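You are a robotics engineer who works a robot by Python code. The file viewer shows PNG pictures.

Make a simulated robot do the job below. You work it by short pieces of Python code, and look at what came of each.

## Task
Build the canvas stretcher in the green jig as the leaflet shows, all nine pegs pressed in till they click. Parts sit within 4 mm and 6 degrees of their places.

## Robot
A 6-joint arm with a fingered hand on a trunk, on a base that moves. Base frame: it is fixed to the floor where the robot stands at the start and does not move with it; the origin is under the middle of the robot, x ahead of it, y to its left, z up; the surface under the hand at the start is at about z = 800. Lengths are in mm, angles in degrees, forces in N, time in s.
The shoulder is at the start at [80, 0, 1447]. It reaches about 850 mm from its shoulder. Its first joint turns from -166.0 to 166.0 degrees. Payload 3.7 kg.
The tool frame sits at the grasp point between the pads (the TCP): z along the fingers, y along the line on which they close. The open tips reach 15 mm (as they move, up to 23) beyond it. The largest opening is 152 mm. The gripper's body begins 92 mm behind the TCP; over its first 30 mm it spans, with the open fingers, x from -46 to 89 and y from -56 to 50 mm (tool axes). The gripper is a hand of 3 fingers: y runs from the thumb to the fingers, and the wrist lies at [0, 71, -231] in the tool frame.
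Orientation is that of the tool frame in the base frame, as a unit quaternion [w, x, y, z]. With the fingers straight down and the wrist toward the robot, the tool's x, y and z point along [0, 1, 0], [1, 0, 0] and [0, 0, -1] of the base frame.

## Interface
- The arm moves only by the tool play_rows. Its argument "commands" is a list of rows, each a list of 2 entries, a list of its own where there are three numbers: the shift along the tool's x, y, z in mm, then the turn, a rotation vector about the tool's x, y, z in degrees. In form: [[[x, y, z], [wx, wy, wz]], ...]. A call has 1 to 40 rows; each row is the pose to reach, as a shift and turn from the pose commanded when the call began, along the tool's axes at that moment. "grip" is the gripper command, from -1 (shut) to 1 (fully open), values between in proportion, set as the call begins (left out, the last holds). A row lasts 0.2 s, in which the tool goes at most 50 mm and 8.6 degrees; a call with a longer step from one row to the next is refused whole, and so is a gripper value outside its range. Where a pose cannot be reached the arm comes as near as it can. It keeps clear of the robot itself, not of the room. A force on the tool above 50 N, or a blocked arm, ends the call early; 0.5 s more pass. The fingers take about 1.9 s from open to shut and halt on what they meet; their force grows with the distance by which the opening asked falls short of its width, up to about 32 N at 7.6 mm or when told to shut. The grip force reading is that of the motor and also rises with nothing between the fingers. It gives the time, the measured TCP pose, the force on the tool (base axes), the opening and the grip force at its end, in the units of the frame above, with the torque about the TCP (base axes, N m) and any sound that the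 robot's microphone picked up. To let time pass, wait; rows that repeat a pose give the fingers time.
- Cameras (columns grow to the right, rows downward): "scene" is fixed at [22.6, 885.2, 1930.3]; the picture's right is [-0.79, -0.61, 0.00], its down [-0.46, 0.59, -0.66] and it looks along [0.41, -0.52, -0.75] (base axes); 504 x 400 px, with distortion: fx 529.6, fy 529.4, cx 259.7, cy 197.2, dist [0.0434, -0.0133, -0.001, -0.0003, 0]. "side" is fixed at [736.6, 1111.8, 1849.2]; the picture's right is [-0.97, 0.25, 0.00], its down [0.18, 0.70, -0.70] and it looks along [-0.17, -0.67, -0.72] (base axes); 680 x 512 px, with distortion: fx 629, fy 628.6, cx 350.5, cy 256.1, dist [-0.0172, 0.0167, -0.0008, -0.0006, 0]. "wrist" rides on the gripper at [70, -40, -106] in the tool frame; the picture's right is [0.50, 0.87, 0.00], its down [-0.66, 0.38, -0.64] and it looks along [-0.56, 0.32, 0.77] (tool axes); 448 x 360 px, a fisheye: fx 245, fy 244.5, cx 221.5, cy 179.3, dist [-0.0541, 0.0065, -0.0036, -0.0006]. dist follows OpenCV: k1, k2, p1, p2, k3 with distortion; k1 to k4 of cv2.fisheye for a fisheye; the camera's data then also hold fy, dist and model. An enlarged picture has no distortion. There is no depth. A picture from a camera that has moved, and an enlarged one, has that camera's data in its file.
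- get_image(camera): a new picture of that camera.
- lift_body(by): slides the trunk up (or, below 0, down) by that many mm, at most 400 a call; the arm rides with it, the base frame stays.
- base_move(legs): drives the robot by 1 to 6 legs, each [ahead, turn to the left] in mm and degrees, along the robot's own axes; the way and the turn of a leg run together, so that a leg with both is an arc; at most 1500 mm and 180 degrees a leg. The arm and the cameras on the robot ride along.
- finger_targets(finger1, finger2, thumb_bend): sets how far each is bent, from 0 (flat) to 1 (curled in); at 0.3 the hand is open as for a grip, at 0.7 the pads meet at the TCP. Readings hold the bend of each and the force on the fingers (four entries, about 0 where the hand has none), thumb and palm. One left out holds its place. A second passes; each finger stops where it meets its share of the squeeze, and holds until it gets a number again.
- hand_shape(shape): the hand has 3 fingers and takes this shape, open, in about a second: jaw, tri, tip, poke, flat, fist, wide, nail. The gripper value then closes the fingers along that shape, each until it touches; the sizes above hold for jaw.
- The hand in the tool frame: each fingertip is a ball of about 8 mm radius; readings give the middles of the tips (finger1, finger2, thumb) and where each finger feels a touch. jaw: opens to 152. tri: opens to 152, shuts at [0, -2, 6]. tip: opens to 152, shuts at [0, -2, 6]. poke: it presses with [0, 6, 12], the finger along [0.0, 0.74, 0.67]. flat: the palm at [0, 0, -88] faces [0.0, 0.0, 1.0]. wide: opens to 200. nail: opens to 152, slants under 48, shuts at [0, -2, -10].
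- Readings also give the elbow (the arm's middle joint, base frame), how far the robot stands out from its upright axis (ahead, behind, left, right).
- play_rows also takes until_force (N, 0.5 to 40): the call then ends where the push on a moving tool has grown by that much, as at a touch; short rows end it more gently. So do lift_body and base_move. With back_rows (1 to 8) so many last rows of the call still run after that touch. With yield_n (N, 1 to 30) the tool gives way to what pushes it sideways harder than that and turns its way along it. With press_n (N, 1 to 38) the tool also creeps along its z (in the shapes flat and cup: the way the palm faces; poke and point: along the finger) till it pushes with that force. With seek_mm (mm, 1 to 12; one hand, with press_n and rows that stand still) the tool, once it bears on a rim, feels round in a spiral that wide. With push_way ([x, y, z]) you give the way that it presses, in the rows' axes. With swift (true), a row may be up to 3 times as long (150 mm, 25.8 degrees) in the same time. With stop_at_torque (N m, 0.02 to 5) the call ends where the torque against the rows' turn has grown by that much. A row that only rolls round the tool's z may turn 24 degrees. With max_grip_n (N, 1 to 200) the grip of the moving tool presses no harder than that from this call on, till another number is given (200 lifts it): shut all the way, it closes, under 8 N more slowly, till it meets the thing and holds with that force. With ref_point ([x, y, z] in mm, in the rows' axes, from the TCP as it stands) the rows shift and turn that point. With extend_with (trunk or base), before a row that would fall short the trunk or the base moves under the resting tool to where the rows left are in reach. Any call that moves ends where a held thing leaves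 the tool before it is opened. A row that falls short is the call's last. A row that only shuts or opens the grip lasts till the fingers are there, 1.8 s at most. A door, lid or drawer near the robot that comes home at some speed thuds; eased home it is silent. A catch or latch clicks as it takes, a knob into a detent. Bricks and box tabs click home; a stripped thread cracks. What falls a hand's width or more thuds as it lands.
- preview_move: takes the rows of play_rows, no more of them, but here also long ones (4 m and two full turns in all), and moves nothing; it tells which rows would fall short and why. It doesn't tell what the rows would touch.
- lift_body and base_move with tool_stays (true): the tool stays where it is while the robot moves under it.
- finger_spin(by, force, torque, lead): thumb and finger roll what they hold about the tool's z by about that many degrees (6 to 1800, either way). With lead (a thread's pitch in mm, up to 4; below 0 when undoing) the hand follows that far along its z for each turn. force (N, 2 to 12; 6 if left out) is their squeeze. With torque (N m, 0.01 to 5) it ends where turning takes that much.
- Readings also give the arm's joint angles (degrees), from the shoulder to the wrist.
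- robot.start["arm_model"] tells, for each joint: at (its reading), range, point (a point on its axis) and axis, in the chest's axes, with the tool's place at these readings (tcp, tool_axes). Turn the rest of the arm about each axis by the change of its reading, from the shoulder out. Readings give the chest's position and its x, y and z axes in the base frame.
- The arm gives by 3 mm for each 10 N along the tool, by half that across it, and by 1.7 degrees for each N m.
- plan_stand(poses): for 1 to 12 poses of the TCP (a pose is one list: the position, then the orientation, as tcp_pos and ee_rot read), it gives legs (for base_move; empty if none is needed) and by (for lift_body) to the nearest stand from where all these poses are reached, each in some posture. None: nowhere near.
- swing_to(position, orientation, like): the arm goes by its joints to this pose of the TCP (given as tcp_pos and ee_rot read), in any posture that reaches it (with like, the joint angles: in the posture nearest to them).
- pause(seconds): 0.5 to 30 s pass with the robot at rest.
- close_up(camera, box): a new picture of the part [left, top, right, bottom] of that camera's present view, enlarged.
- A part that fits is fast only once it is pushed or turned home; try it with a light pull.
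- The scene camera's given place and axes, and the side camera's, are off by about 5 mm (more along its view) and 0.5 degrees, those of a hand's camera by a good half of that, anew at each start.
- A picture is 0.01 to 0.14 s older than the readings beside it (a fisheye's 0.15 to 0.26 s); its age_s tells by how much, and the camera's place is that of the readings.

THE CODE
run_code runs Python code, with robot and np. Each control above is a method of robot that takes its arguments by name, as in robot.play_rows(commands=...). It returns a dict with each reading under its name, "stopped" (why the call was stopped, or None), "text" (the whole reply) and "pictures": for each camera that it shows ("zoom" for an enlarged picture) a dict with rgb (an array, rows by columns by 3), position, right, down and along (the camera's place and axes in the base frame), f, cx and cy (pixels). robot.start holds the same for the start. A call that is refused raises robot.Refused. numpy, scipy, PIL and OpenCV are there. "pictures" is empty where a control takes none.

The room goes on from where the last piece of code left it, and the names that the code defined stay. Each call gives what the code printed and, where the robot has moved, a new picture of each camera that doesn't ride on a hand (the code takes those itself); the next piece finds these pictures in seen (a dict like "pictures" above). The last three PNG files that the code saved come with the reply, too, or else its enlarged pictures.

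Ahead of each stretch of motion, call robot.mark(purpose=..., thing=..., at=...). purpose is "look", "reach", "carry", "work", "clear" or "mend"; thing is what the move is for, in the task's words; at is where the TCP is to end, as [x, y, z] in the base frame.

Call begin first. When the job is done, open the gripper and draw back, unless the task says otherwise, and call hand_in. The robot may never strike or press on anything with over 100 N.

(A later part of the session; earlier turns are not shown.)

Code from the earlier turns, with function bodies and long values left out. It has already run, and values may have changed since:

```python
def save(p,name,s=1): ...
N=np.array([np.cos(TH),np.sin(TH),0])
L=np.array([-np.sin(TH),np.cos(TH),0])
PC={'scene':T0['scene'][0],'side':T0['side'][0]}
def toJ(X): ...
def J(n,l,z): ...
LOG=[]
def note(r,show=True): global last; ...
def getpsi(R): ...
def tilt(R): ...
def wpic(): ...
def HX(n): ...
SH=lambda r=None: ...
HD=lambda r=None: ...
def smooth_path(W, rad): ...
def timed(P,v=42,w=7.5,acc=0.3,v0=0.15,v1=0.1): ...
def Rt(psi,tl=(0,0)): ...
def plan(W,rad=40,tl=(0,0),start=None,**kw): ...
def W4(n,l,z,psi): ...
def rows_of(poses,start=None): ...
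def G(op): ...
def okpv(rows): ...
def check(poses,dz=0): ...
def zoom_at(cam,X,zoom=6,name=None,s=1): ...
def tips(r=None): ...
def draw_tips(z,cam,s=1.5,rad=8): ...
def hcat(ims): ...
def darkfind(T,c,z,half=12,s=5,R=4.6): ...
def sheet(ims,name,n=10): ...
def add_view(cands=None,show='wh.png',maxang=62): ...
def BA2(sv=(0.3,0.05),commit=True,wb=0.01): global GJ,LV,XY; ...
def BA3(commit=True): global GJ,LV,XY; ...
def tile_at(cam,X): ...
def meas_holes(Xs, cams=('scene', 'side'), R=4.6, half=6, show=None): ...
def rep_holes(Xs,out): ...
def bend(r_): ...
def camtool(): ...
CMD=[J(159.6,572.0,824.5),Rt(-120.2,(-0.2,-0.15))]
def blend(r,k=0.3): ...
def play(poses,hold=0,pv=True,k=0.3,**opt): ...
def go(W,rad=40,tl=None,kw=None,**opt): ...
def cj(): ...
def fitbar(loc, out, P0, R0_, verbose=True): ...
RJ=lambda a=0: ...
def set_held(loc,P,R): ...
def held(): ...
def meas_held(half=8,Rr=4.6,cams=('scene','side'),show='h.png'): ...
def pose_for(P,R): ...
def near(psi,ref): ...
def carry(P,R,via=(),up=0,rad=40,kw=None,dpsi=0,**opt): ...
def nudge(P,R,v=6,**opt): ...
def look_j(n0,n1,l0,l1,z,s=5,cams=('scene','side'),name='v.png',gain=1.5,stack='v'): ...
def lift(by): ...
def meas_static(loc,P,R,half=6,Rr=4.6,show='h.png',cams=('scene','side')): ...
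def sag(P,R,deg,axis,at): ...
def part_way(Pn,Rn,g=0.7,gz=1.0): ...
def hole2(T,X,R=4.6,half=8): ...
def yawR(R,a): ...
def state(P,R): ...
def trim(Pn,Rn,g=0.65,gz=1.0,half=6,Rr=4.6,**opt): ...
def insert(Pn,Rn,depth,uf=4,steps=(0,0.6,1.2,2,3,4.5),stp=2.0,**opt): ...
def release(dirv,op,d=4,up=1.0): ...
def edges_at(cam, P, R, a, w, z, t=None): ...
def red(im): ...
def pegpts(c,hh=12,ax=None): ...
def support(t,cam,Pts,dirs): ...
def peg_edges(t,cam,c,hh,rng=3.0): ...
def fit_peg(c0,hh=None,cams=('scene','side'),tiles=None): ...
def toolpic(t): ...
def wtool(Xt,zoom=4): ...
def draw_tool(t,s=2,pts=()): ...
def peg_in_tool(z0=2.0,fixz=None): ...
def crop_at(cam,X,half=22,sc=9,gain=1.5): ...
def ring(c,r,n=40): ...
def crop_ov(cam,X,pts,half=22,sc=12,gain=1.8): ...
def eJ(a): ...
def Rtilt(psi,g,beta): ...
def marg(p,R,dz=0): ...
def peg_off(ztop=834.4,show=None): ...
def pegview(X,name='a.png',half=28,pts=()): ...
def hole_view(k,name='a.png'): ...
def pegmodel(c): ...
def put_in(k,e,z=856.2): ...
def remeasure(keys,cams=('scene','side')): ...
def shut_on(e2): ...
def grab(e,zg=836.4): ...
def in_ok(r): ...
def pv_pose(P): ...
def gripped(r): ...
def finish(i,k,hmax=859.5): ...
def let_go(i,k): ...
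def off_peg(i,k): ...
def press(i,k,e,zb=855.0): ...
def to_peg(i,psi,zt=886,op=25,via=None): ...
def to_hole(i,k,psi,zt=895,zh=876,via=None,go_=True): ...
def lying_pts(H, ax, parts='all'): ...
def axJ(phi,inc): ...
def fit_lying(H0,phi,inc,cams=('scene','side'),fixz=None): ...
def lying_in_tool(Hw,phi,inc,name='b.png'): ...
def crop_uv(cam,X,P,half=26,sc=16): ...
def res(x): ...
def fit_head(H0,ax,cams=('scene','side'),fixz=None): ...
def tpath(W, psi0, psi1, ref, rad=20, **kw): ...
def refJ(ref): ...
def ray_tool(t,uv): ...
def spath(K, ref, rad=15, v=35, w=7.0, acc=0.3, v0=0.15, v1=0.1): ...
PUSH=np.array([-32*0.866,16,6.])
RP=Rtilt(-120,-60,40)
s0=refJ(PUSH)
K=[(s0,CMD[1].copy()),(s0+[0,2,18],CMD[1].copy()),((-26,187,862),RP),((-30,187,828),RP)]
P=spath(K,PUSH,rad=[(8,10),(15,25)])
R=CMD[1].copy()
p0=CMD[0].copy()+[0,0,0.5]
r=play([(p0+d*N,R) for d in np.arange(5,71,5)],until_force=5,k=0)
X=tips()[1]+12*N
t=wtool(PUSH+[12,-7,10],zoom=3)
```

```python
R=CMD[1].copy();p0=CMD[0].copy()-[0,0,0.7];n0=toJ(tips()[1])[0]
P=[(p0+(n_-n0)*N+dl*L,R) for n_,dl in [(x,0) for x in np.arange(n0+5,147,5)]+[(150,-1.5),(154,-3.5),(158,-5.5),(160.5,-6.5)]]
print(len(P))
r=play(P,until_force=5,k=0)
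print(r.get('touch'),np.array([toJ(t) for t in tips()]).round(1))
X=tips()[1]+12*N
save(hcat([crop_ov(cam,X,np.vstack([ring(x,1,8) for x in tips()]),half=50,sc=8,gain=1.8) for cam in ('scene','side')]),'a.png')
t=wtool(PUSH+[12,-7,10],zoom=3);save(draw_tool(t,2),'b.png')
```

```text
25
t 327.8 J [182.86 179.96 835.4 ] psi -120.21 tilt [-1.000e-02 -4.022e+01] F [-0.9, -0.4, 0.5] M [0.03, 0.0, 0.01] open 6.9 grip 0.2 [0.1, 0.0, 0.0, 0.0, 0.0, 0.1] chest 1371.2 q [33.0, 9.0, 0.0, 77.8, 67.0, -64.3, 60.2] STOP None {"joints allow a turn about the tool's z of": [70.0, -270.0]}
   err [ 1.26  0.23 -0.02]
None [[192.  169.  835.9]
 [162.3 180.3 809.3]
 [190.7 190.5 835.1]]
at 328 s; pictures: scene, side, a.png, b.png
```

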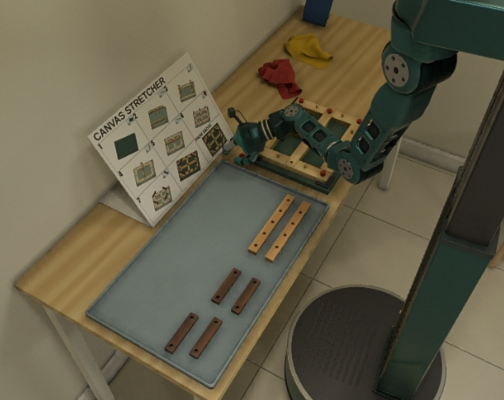

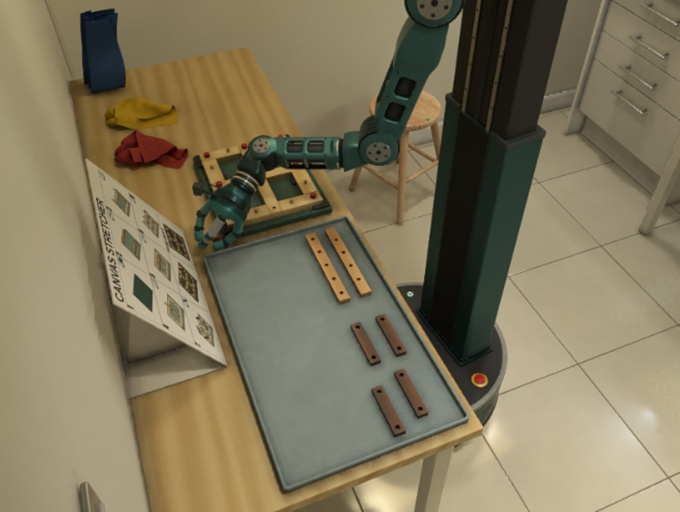

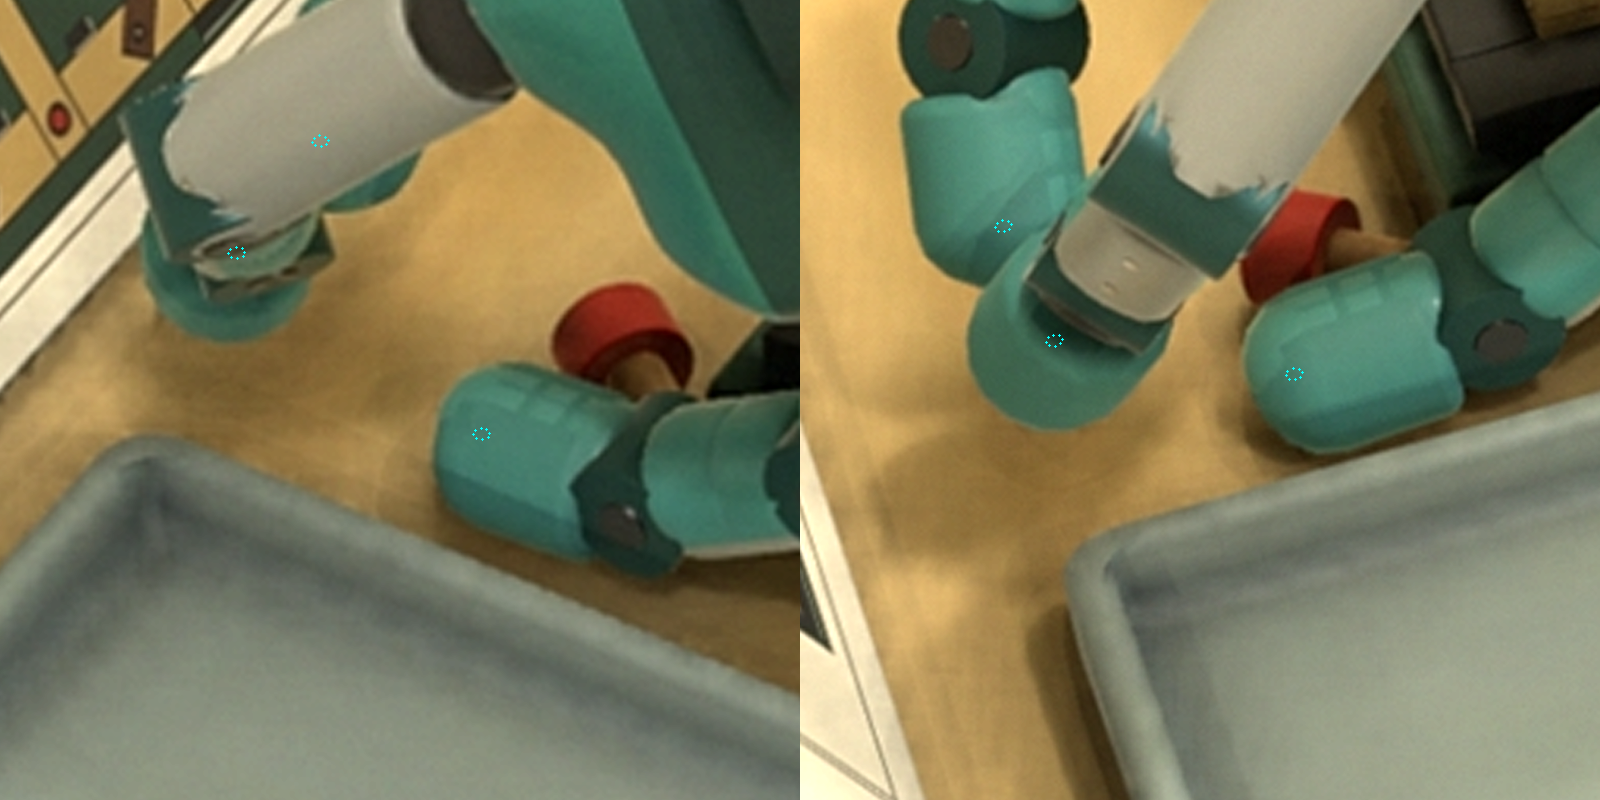

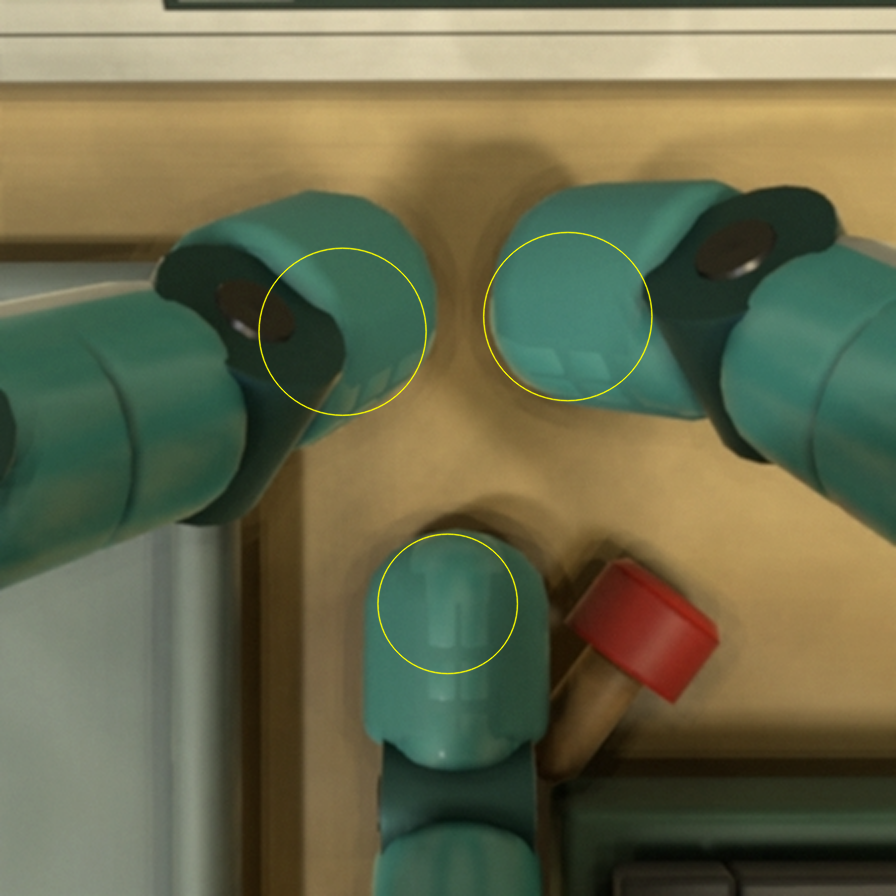

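```python
for psi in (-97,-105,-112,-120):
    print(psi,[round(marg(J(165,152,z),Rt(psi))[0]) for z in (830,850)])
s0=refJ([0,0,6]);print(s0)
PSI=-104
K=[(s0,CMD[1].copy()),(s0+[-2,1,22],CMD[1].copy()),((166,156,858),Rt(PSI)),((163,156,842),Rt(PSI))]
P=spath(K,[0,0,6],rad=[(8,10),(12,12)]);print(len(P),check(P));print(pv_pose(P)[1])
for p,R in P: print([toJ(p+R@np.array(x)).round(0).tolist() for x in ([12,7,6],[0,-12,6],[-28,16,6],[-54,36,-28],[42,30,-28],[70,-40,-106])])
```

```text
-97 [10, 15]
-105 [14, 19]
-112 [17, 23]
-120 [21, 27]
[185.46341586 179.72934931 830.82593786]
10 [49.2, 46.3, 41.0, 35.1, 29.7, 24.8, 20.9, 18.7, 18.2, 19.3]
every row is in reach
fingertips at the last pose, as now bent (base frame): [[791.0, -15.0, 843.0], [752.0, -20.0, 843.0], [782.0, 4.0, 843.0]]
[[190.0, 168.0, 845.0], [189.0, 191.0, 844.0], [160.0, 180.0, 819.0], [113.0, 176.0, 824.0], [179.0, 133.0, 880.0], [174.0, 180.0, 978.0]]
[[188.0, 167.0, 855.0], [187.0, 190.0, 854.0], [157.0, 179.0, 831.0], [111.0, 174.0, 838.0], [180.0, 132.0, 891.0], [178.0, 179.0, 988.0]]
[[187.0, 164.0, 857.0], [185.0, 187.0, 856.0], [153.0, 175.0, 836.0], [108.0, 168.0, 847.0], [182.0, 130.0, 894.0], [188.0, 178.0, 991.0]]
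[[185.0, 161.0, 858.0], [182.0, 183.0, 857.0], [149.0, 169.0, 840.0], [105.0, 161.0, 856.0], [186.0, 127.0, 896.0], [199.0, 177.0, 991.0]]
[[183.0, 158.0, 858.0], [179.0, 180.0, 857.0], [145.0, 164.0, 844.0], [104.0, 155.0, 865.0], [189.0, 124.0, 896.0], [211.0, 176.0, 988.0]]
[[181.0, 154.0, 858.0], [176.0, 176.0, 857.0], [142.0, 159.0, 848.0], [103.0, 148.0, 873.0], [193.0, 122.0, 895.0], [221.0, 176.0, 985.0]]
[[179.0, 151.0, 857.0], [173.0, 173.0, 857.0], [138.0, 154.0, 851.0], [103.0, 142.0, 880.0], [196.0, 119.0, 894.0], [231.0, 177.0, 979.0]]
[[177.0, 148.0, 855.0], [170.0, 170.0, 855.0], [136.0, 150.0, 852.0], [103.0, 137.0, 884.0], [197.0, 118.0, 890.0], [238.0, 177.0, 971.0]]
[[175.0, 147.0, 850.0], [168.0, 168.0, 850.0], [134.0, 148.0, 849.0], [103.0, 134.0, 883.0], [198.0, 117.0, 884.0], [242.0, 178.0, 962.0]]
[[173.0, 146.0, 842.0], [166.0, 168.0, 842.0], [132.0, 147.0, 842.0], [102.0, 134.0, 876.0], [196.0, 117.0, 876.0], [241.0, 178.0, 954.0]]
at 328 s; pictures: scene, side
```

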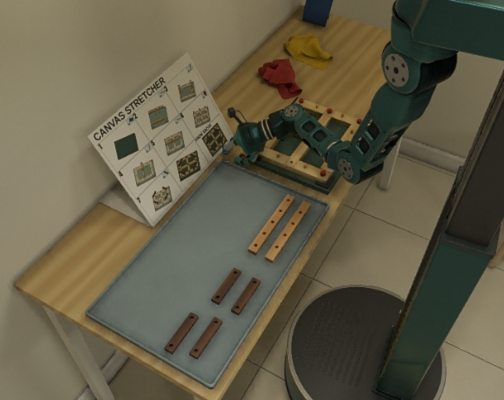

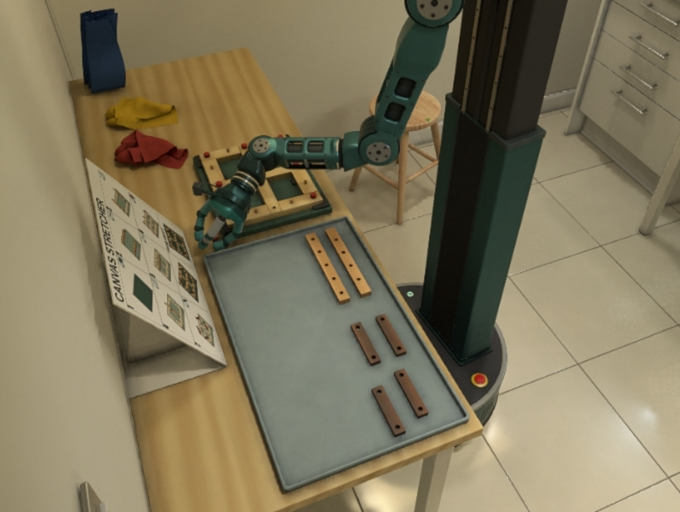

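```python
import inspect
H,phi,inc,res,cs=fit_lying(J(156,158,809),143,18);print(toJ(H),phi,inc,res,cs)
print(toJ(tips()))
ims=[crop_ov(c,J(160,160,809),lying_pts(H,axJ(phi,inc))[::6],half=50,sc=7) for c in ('scene','side')]
save(hcat(ims),'a.png')
save(robot.get_image(camera='side')['pictures']['side'],'b.png',1.6)
save(wpic(),'c.png',2)
print(last['text'])
```

```text
[156.16440289 157.0889385  807.64901365] 142.6137329572672 6.867755906925595 0.18197789668649597 ['scene', 'side']
[[191.96902605 169.01139831 835.90296078]
 [162.32819785 180.28640174 809.26022066]
 [190.6973356  190.48231199 835.08279678]]
time: 327.8
tcp_pos: [797.4, 18.8, 835.4]
ee_rot: [-0.112, 0.921, -0.182, 0.325]
contact_force: [-0.9, -0.4, 0.5]
moment: [0.03, 0.0, 0.01]
opening: 6.9
finger_force: 0.2
shape: fingers
bend: [0.68, 0.57, 0.67]
finger forces: [0.1, 0.0, 0.0, 0.0, 0.0, 0.1]
fingertips: [[11.8, 5.8, 5.5], [-28.3, 16.1, 6.7], [-0.3, -12.0, 5.3]]
joint angles: [33.0, 9.0, 0.0, 77.8, 67.0, -64.3, 60.2]
elbow: [385.2, 19.0, 1038.0]
joints allow a turn about the tool's z of: [70.0, -270.0]
trunk travel left (down, up): [-732.0, 108.0]
robot x, y, heading: [223.7, 26.9, 14.0]
stands out: [576.0, 268.0, 304.0, 304.0]
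chest position: [224.6, 27.2, 1371.2]
chest axes: [[0.97, 0.2431, -0.0001], [-0.2431, 0.97, -0.0001], [0.0, 0.0001, 1.0]]
at 328 s; pictures: a.png, b.png, c.png
```

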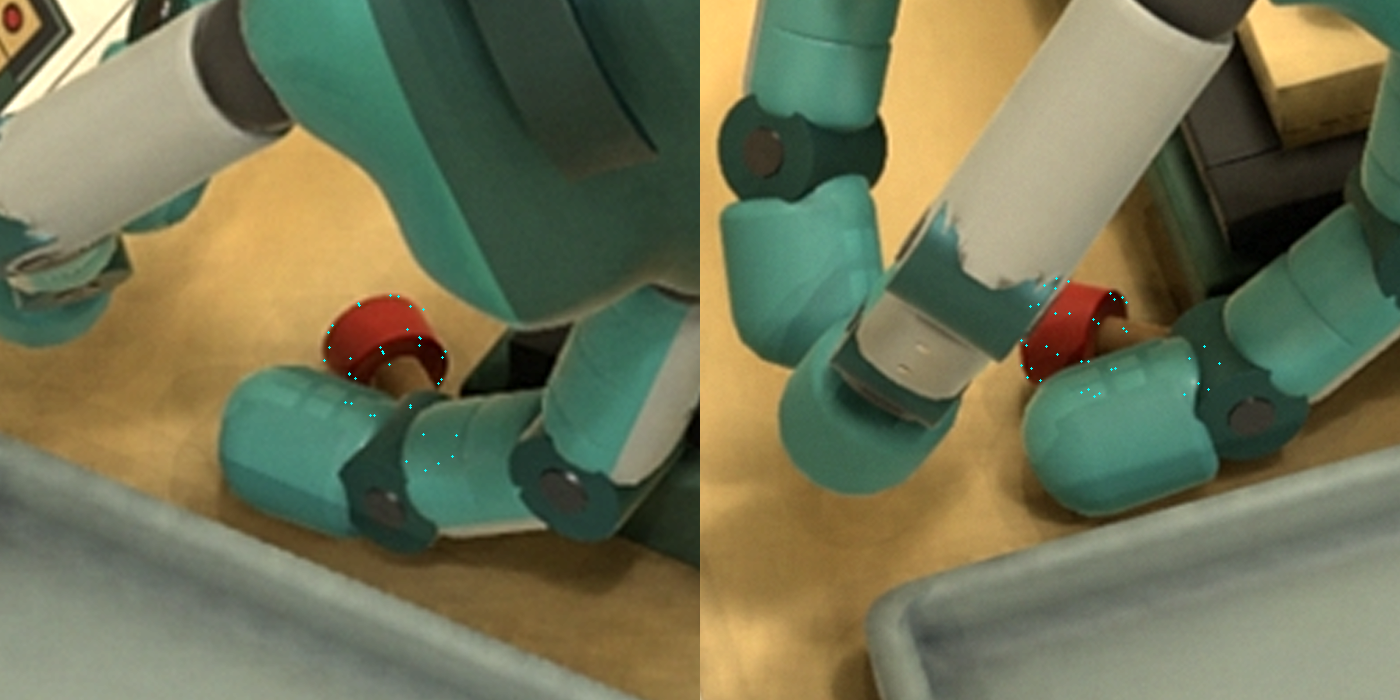

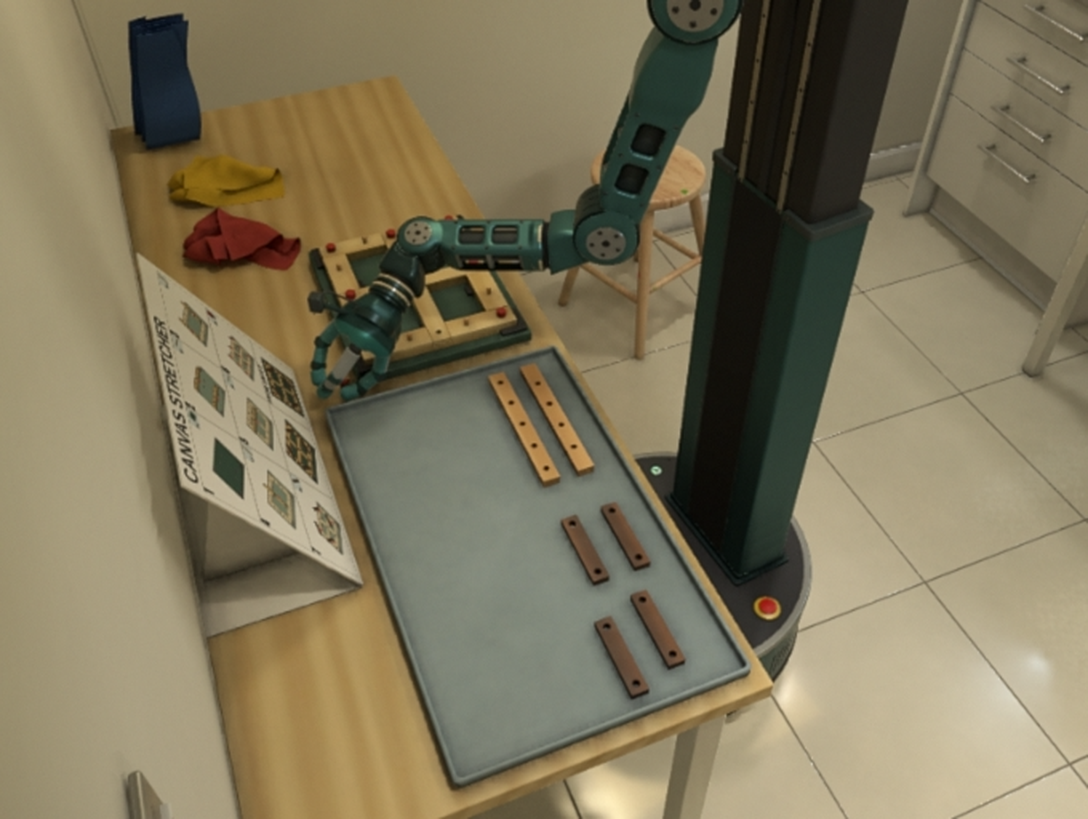

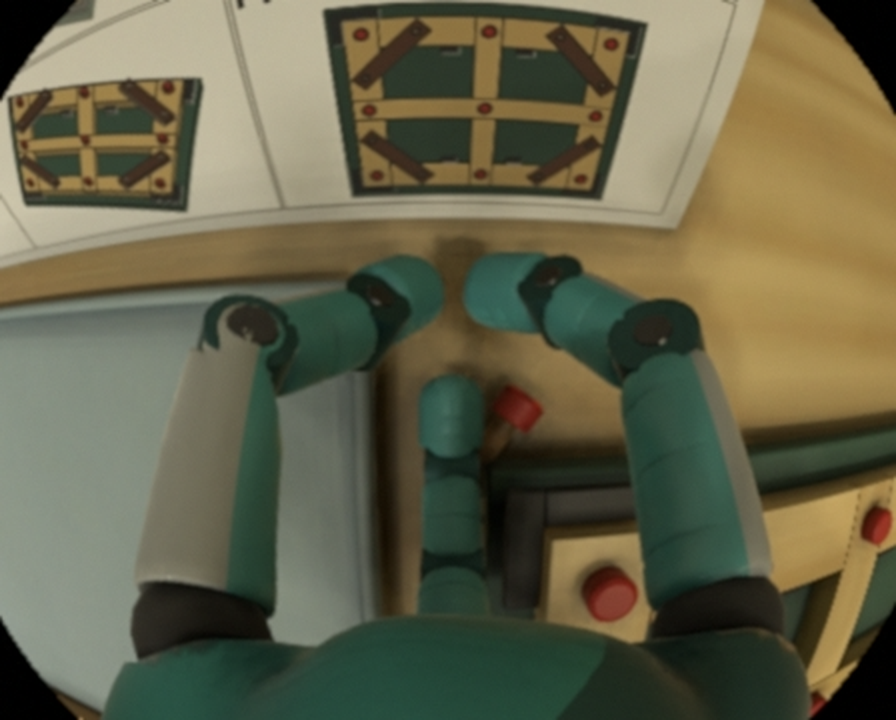

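```python
print([ (r['time'],r['shape']) for r in LOG[-60:] if r['shape']!='fingers'][-3:])
print(len(P));
for p,R in P: print(toJ(p+R@[0,0,6]).round(1),round(getpsi(R),1),tilt(R).round(1), toJ(p+R@np.array(last['fingertips'][1])).round(1))
print(check(P))
for psi in (-160,-180,-190,-200,-217): print(psi,[check([(J(178,150,817),Rt(psi))],dz) for dz in (-60,0,60)])
```

```text
[(301.3, 'jaw'), (302.6, 'jaw'), (303.7, 'jaw')]
10
[184.6 180.2 840.2] -120.0 [ -0.  -40.1] [160.2 180.4 818.7]
[182.6 179.1 850.5] -119.0 [  0.3 -37.7] [157.3 178.8 830.1]
[180.2 176.1 853.3] -116.8 [  0.9 -32.6] [153.2 174.6 835.2]
[177.5 172.3 854.6] -114.3 [  1.3 -26.5] [148.9 169.5 839.4]
[174.9 168.6 855.4] -111.9 [  1.4 -20.4] [144.9 164.4 843.3]
[172.3 164.9 856.1] -109.5 [  1.3 -14.3] [141.4 159.3 847.4]
[169.5 161.2 856.1] -107.2 [ 0.9 -8.3] [138.1 154.2 850.7]
[166.9 158.2 854.3] -105.3 [ 0.5 -3.5] [135.5 150.1 851.6]
[164.6 156.2 849.5] -104.1 [ 0.1 -0.4] [133.2 147.5 848.6]
[163. 156. 842.] -104.0 [0. 0.] [131.6 147.2 841.3]
[49.2, 46.3, 41.0, 35.1, 29.7, 24.8, 20.9, 18.7, 18.2, 19.3]
-160 [[32.5], [29.9], [11.2]]
-180 [[9.8], [13.0], [15.5]]
-190 [[-2.4], [-1.3], [0.5]]
-200 [[-1.3], [-0.1], [2.1]]
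-217 [[19.0], [23.7], [14.2]]
at 328 s; pictures: none, as the robot has not moved
```

```python
robot.mark(purpose='mend',thing='red peg lying on the table beside the jig',at=P[-1][0].round(1).tolist())
r=play(P,grip=-1,max_grip_n=200)
print(r['fingertips'],toJ(tips()).round(1))
H,phi,inc,res,cs=fit_lying(J(156,157.5,809),143,18);print(toJ(H),phi,inc,res,cs)
ims=[crop_ov(c,J(156,157,815),lying_pts(H,axJ(phi,inc))[::6],half=50,sc=7) for c in ('scene','side')]
save(hcat(ims),'a.png')
save(wpic(),'c.png',2)
```

```text
t 330.3 J [162.2  156.77 848.2 ] psi -104.05 tilt [-0.16 -0.2 ] F [0.6, -0.9, 0.4] M [0.0, -0.01, 0.0] open 0.0 grip 31.7 [0.0, 0.0, 0.0, 0.0, 0.0, 0.0] chest 1371.2 q [28.7, 34.9, 0.0, 55.6, 39.7, -95.6, 83.7] STOP None {"joints allow a turn about the tool's z of": [80.0, -40.0]}
   err [-0.8   0.77  0.2 ]
[[5.4, 2.6, 7.5], [-6.8, 2.1, 5.0], [0.1, -6.1, 5.8]] [[166.8 152.9 840.7]
 [155.1 156.4 843.2]
 [163.8 162.6 842.4]]
[156.1041797  157.18651157 807.3946219 ] 142.2069344560767 -1.6040857559205826 0.10696148529788105 ['scene', 'side']
at 330 s; pictures: scene, side, a.png, c.png
```

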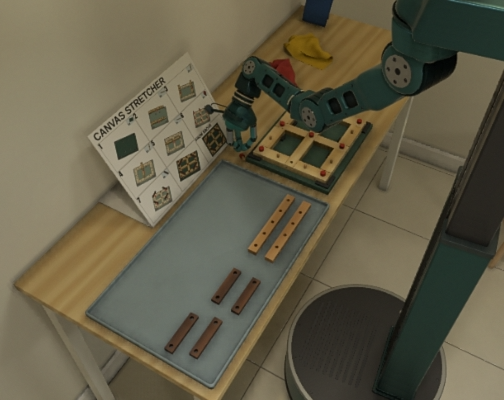

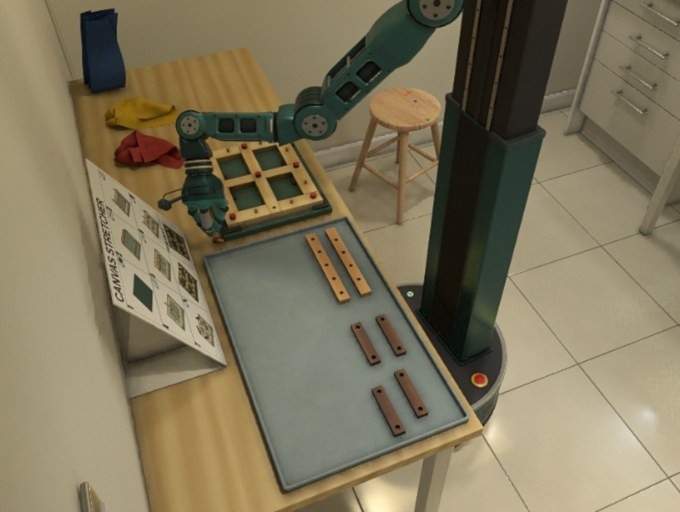

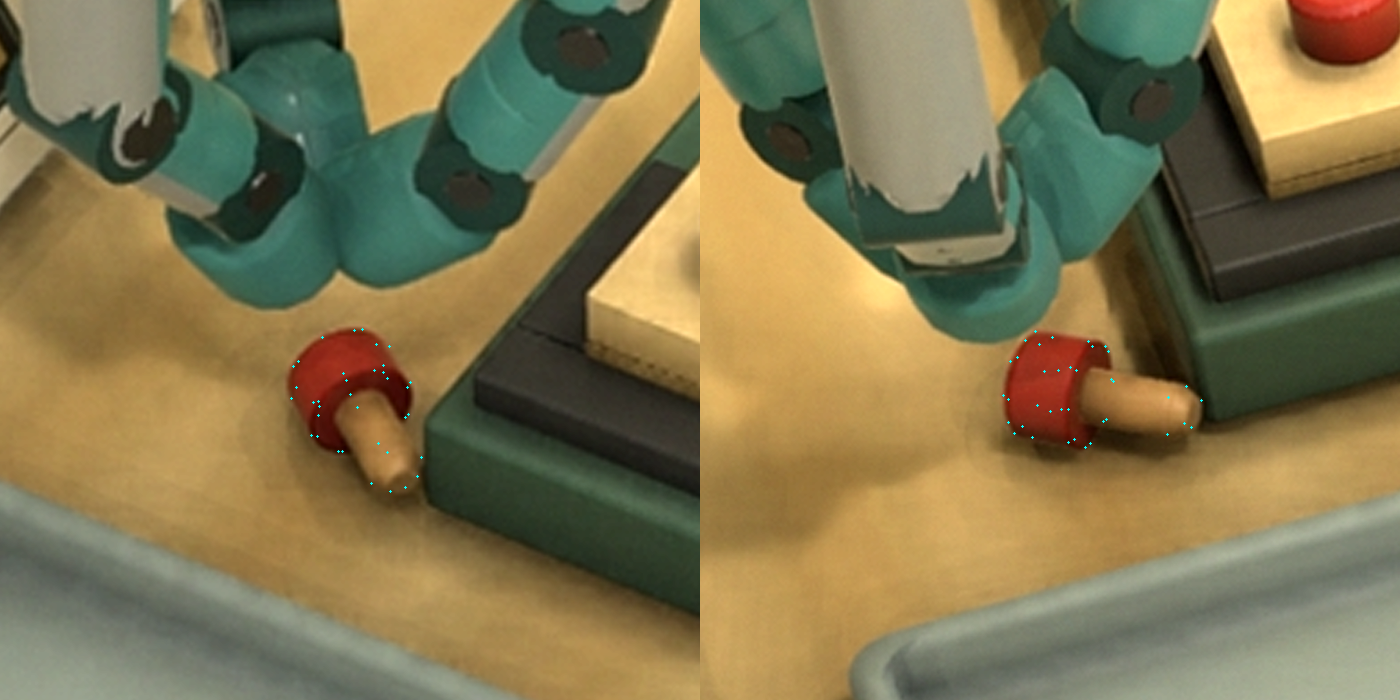

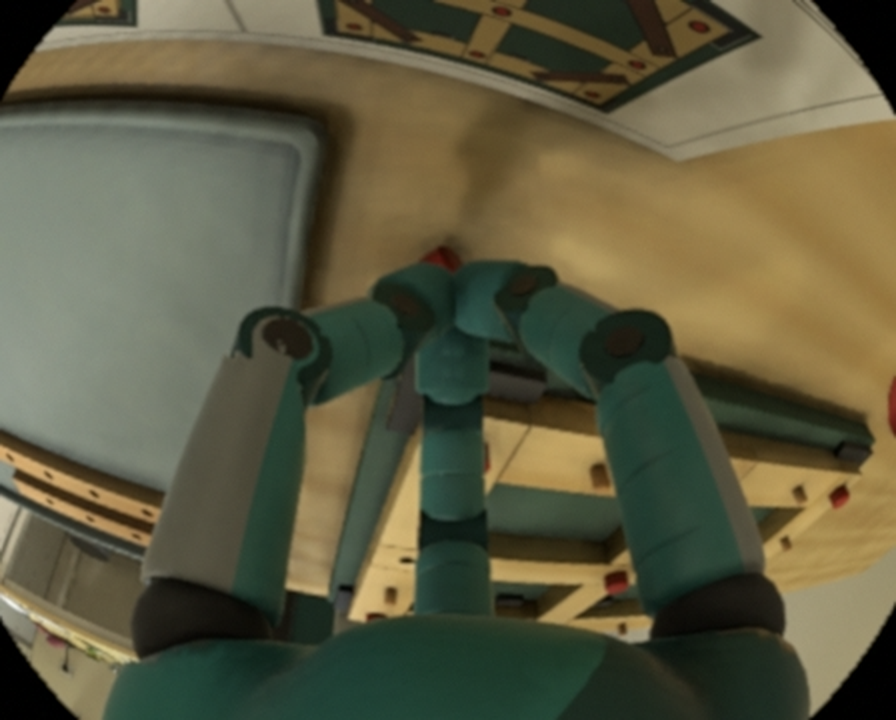

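```python
def ball_ring(cam,X,r,n=36):
    d=X-PC[cam]['position'];d=d/np.linalg.norm(d);a=np.cross(d,[0,0,1.]);a/=np.linalg.norm(a);b=np.cross(d,a);t=np.linspace(0,2*np.pi,n,endpoint=False)
    return X+r*(np.cos(t)[:,None]*a+np.sin(t)[:,None]*b)
TOFF=-2.0*N-1.0*L
def tipview(X,half=32,sc=11,extra=None,r=9,name='a.png'):
    T=tips()+TOFF;ims=[]
    for c in ('scene','side'):
        pts=np.vstack([ball_ring(c,t,r) for t in T]+([extra] if extra is not None else []))
        ims.append(crop_ov(c,X,pts,half=half,sc=sc))
    save(hcat(ims),name)
tipview(J(158,156,835))
```

```text
at 330 s; pictures: a.png
```

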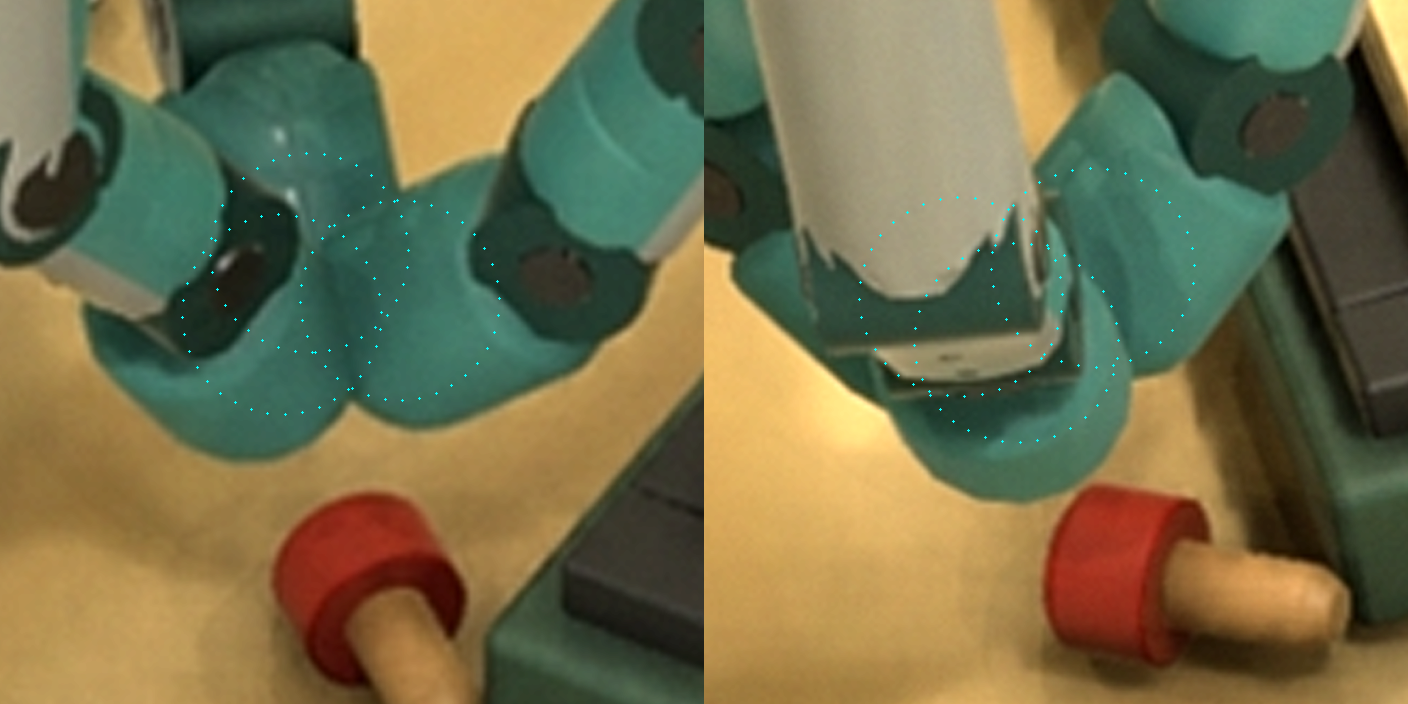

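```python
R=Rt(-104);n0,l0=162.3,155.8
robot.mark(purpose='mend',thing='red peg lying on the table beside the jig',at=J(n0,l0,829).round(1).tolist())
print(cj())
zs=[845,840,836,833.5,832,831.2,830.5,829.9,829.3,828.7,828.1,827.5,827.5]
r=play([(J(n0,l0,z),R) for z in zs],until_force=2.0)
print(r['fingertips'],r.get('touch'),r['text'][:200])
H,phi,inc,res,cs=fit_lying(J(156,157.2,808),142,0);print(toJ(H),phi,inc,res,cs)
tipview(J(156,157,818),extra=lying_pts(J(156.1,157.2,807.6),axJ(142,0))[::4],r=9.5)
```

```text
[ 162.75892209  156.23085168  848.06       -104.01363281]
t 333.3 J [163.83 155.43 829.7 ] psi -104.17 tilt [-0.04 -0.23] F [-0.4, 0.9, 0.0] M [-0.01, 0.02, -0.01] open 0.0 grip 32.0 [0.1, 0.1, 0.0, 0.0, 0.1, 0.0] chest 1371.2 q [28.9, 35.7, 0.0, 50.1, 39.5, -92.1, 80.5] STOP stopped in row 13: the force on the tool changed by as much as was asked; the commanded pose now lies on the row's line, as far along as the tool got {"joints allow a turn about the tool's z of": [80.0, -30.0], 'stopped in row 13': "the force on the tool changed by as much as was asked; the commanded pose now lies on the row's line, as far along as the tool got"}
[[5.4, 2.6, 7.5], [-5.1, 2.2, 5.3], [0.2, -5.2, 5.9]] None time: 333.3
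tcp_pos: [781.9, -8.1, 829.7]
ee_rot: [0.0, 0.998, -0.055, 0.002]
contact_force: [-0.4, 0.9, 0.0]
moment: [-0.01, 0.02, -0.01]
opening: 0.0
finger_force: 32.0
shape: jaw
bend: [0.71, 0.71,
[156.29486225 156.0492487  803.87595476] 149.02014101415665 30.052818734223955 0.2036554860681884 ['scene']
at 333 s; pictures: scene, side, a.png
```

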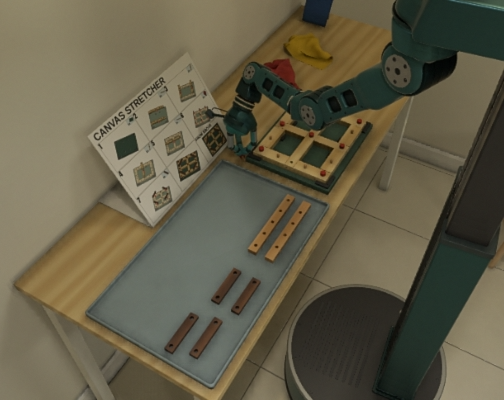

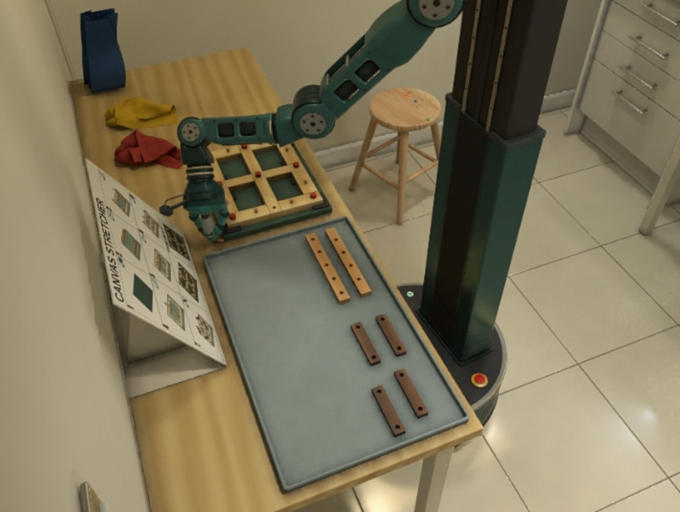

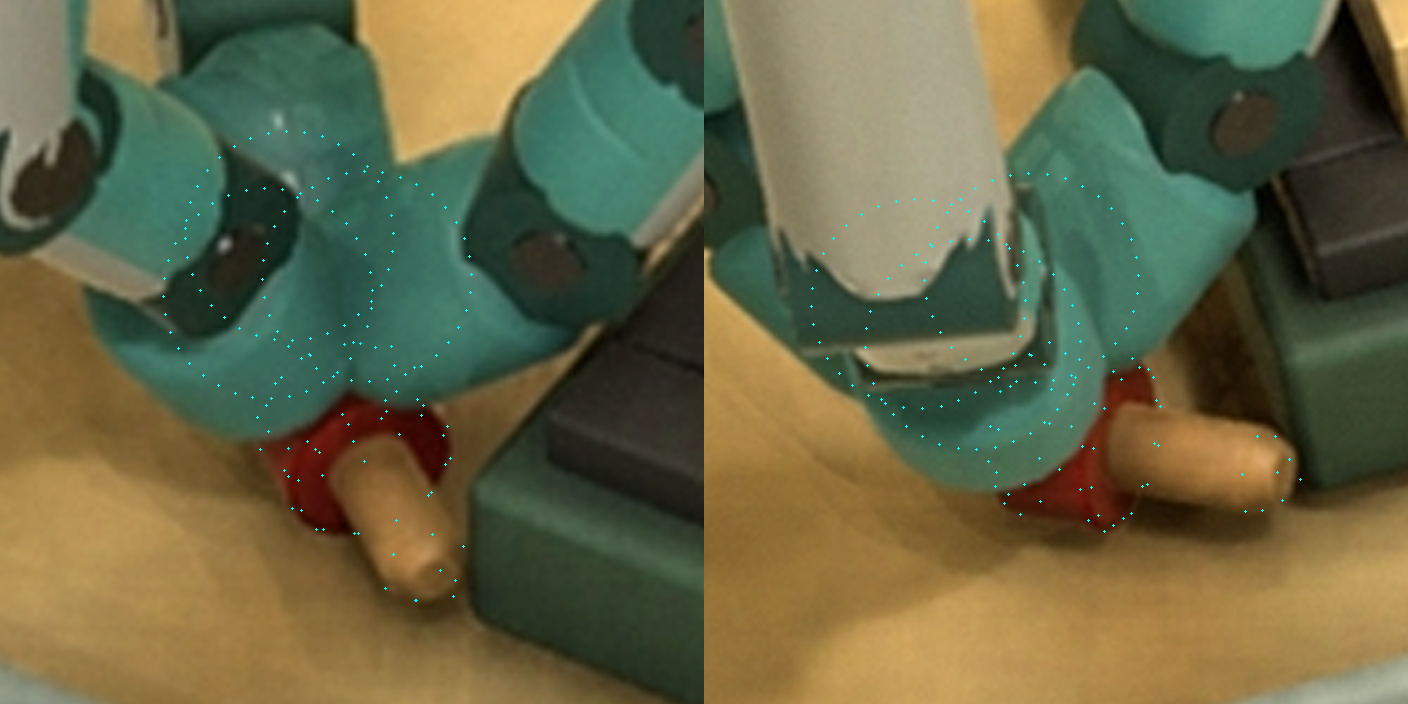

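```python
c=cj();d=np.array([np.cos(np.radians(-39)),np.sin(np.radians(-39))]);c0=c[:2].copy()
prof=[(0,828.8),(0,828.2),(0.7,828.1),(2.5,828.2),(5,828.4),(7.5,828.6),(10,828.6),(12.5,828.4),(15,828.1),(17.5,827.7),(19.5,827.5),(20.5,827.5)]
Pp=[(J(*(c0+d*s),z),R) for s,z in prof]
robot.mark(purpose='mend',thing='red peg lying on the table beside the jig',at=Pp[-1][0].round(1).tolist())
r=play(Pp,k=0)
tipview(J(166,150,818),r=0.1,half=36,sc=10)
save(wpic(),'c.png',2)
```

```text
t 336.1 J [180.09 143.09 827.9 ] psi -104.17 tilt [-0.16 -0.2 ] F [0.2, -0.2, 0.3] M [0.03, 0.0, 0.02] open 0.0 grip 32.3 [0.0, 0.0, 0.1, 0.0, 0.0, 0.0] chest 1371.2 q [29.6, 42.4, 0.0, 36.7, 39.4, -87.3, 75.8] STOP None {"joints allow a turn about the tool's z of": [80.0, -10.0]}
   err [0.33 0.56 0.4 ]
at 336 s; pictures: scene, side, a.png, c.png
```

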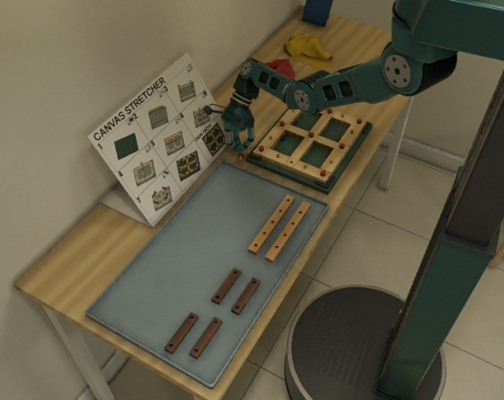

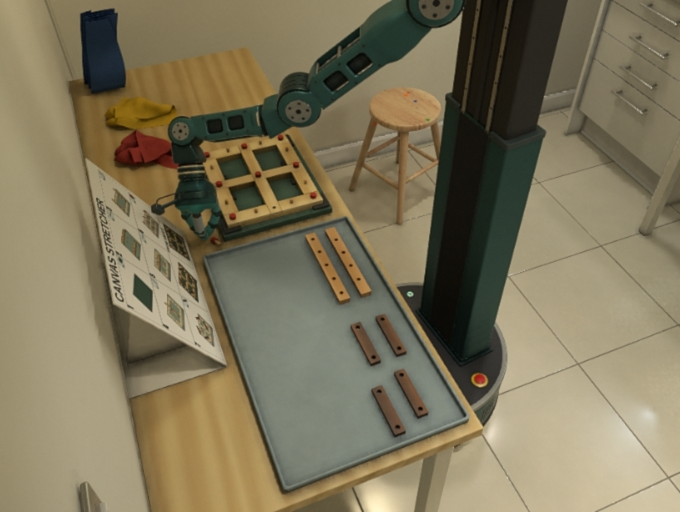

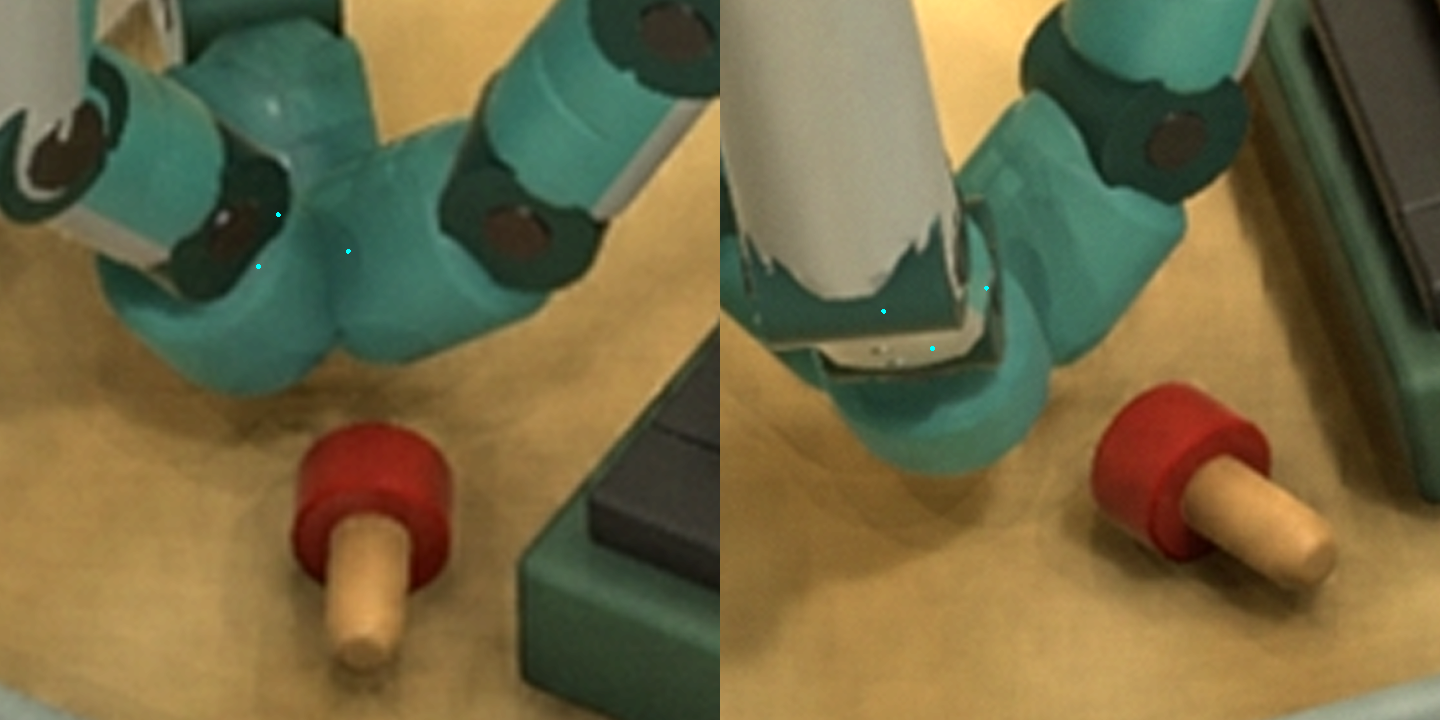

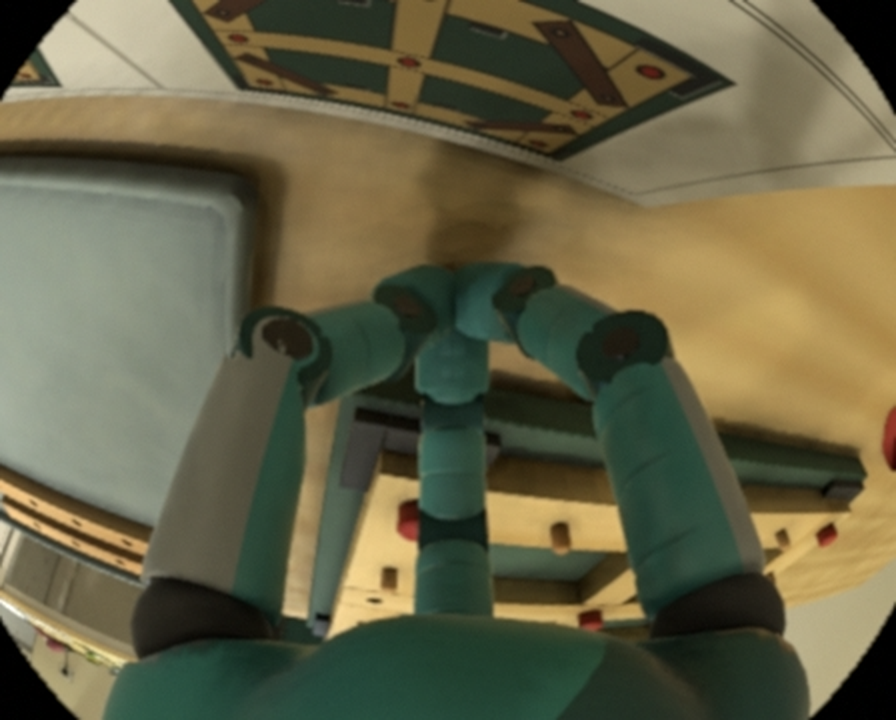

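```python
H,phi,inc,res,cs=fit_lying(J(159,160,808),118,0);print(toJ(H),phi,inc,res,cs)
H,phi,inc,res,cs=fit_lying(H,phi,inc);print(toJ(H),phi,inc,res,cs)
ims=[crop_ov(c,H,lying_pts(H,axJ(phi,inc))[::4],half=40,sc=9) for c in ('scene','side')]
save(hcat(ims),'a.png')
print(last['fingertips'])
```

```text
[159.57766836 158.67914529 807.86217626] 117.18640209392571 -2.9976449146463295 0.0891376916432815 ['scene', 'side']
[159.62198678 158.30039022 807.59447267] 116.77953674529395 -4.774784270607809 0.09594455484954632 ['scene', 'side']
[[5.4, 2.6, 7.5], [-5.1, 2.2, 5.3], [0.2, -5.2, 5.9]]
at 336 s; pictures: a.png
```

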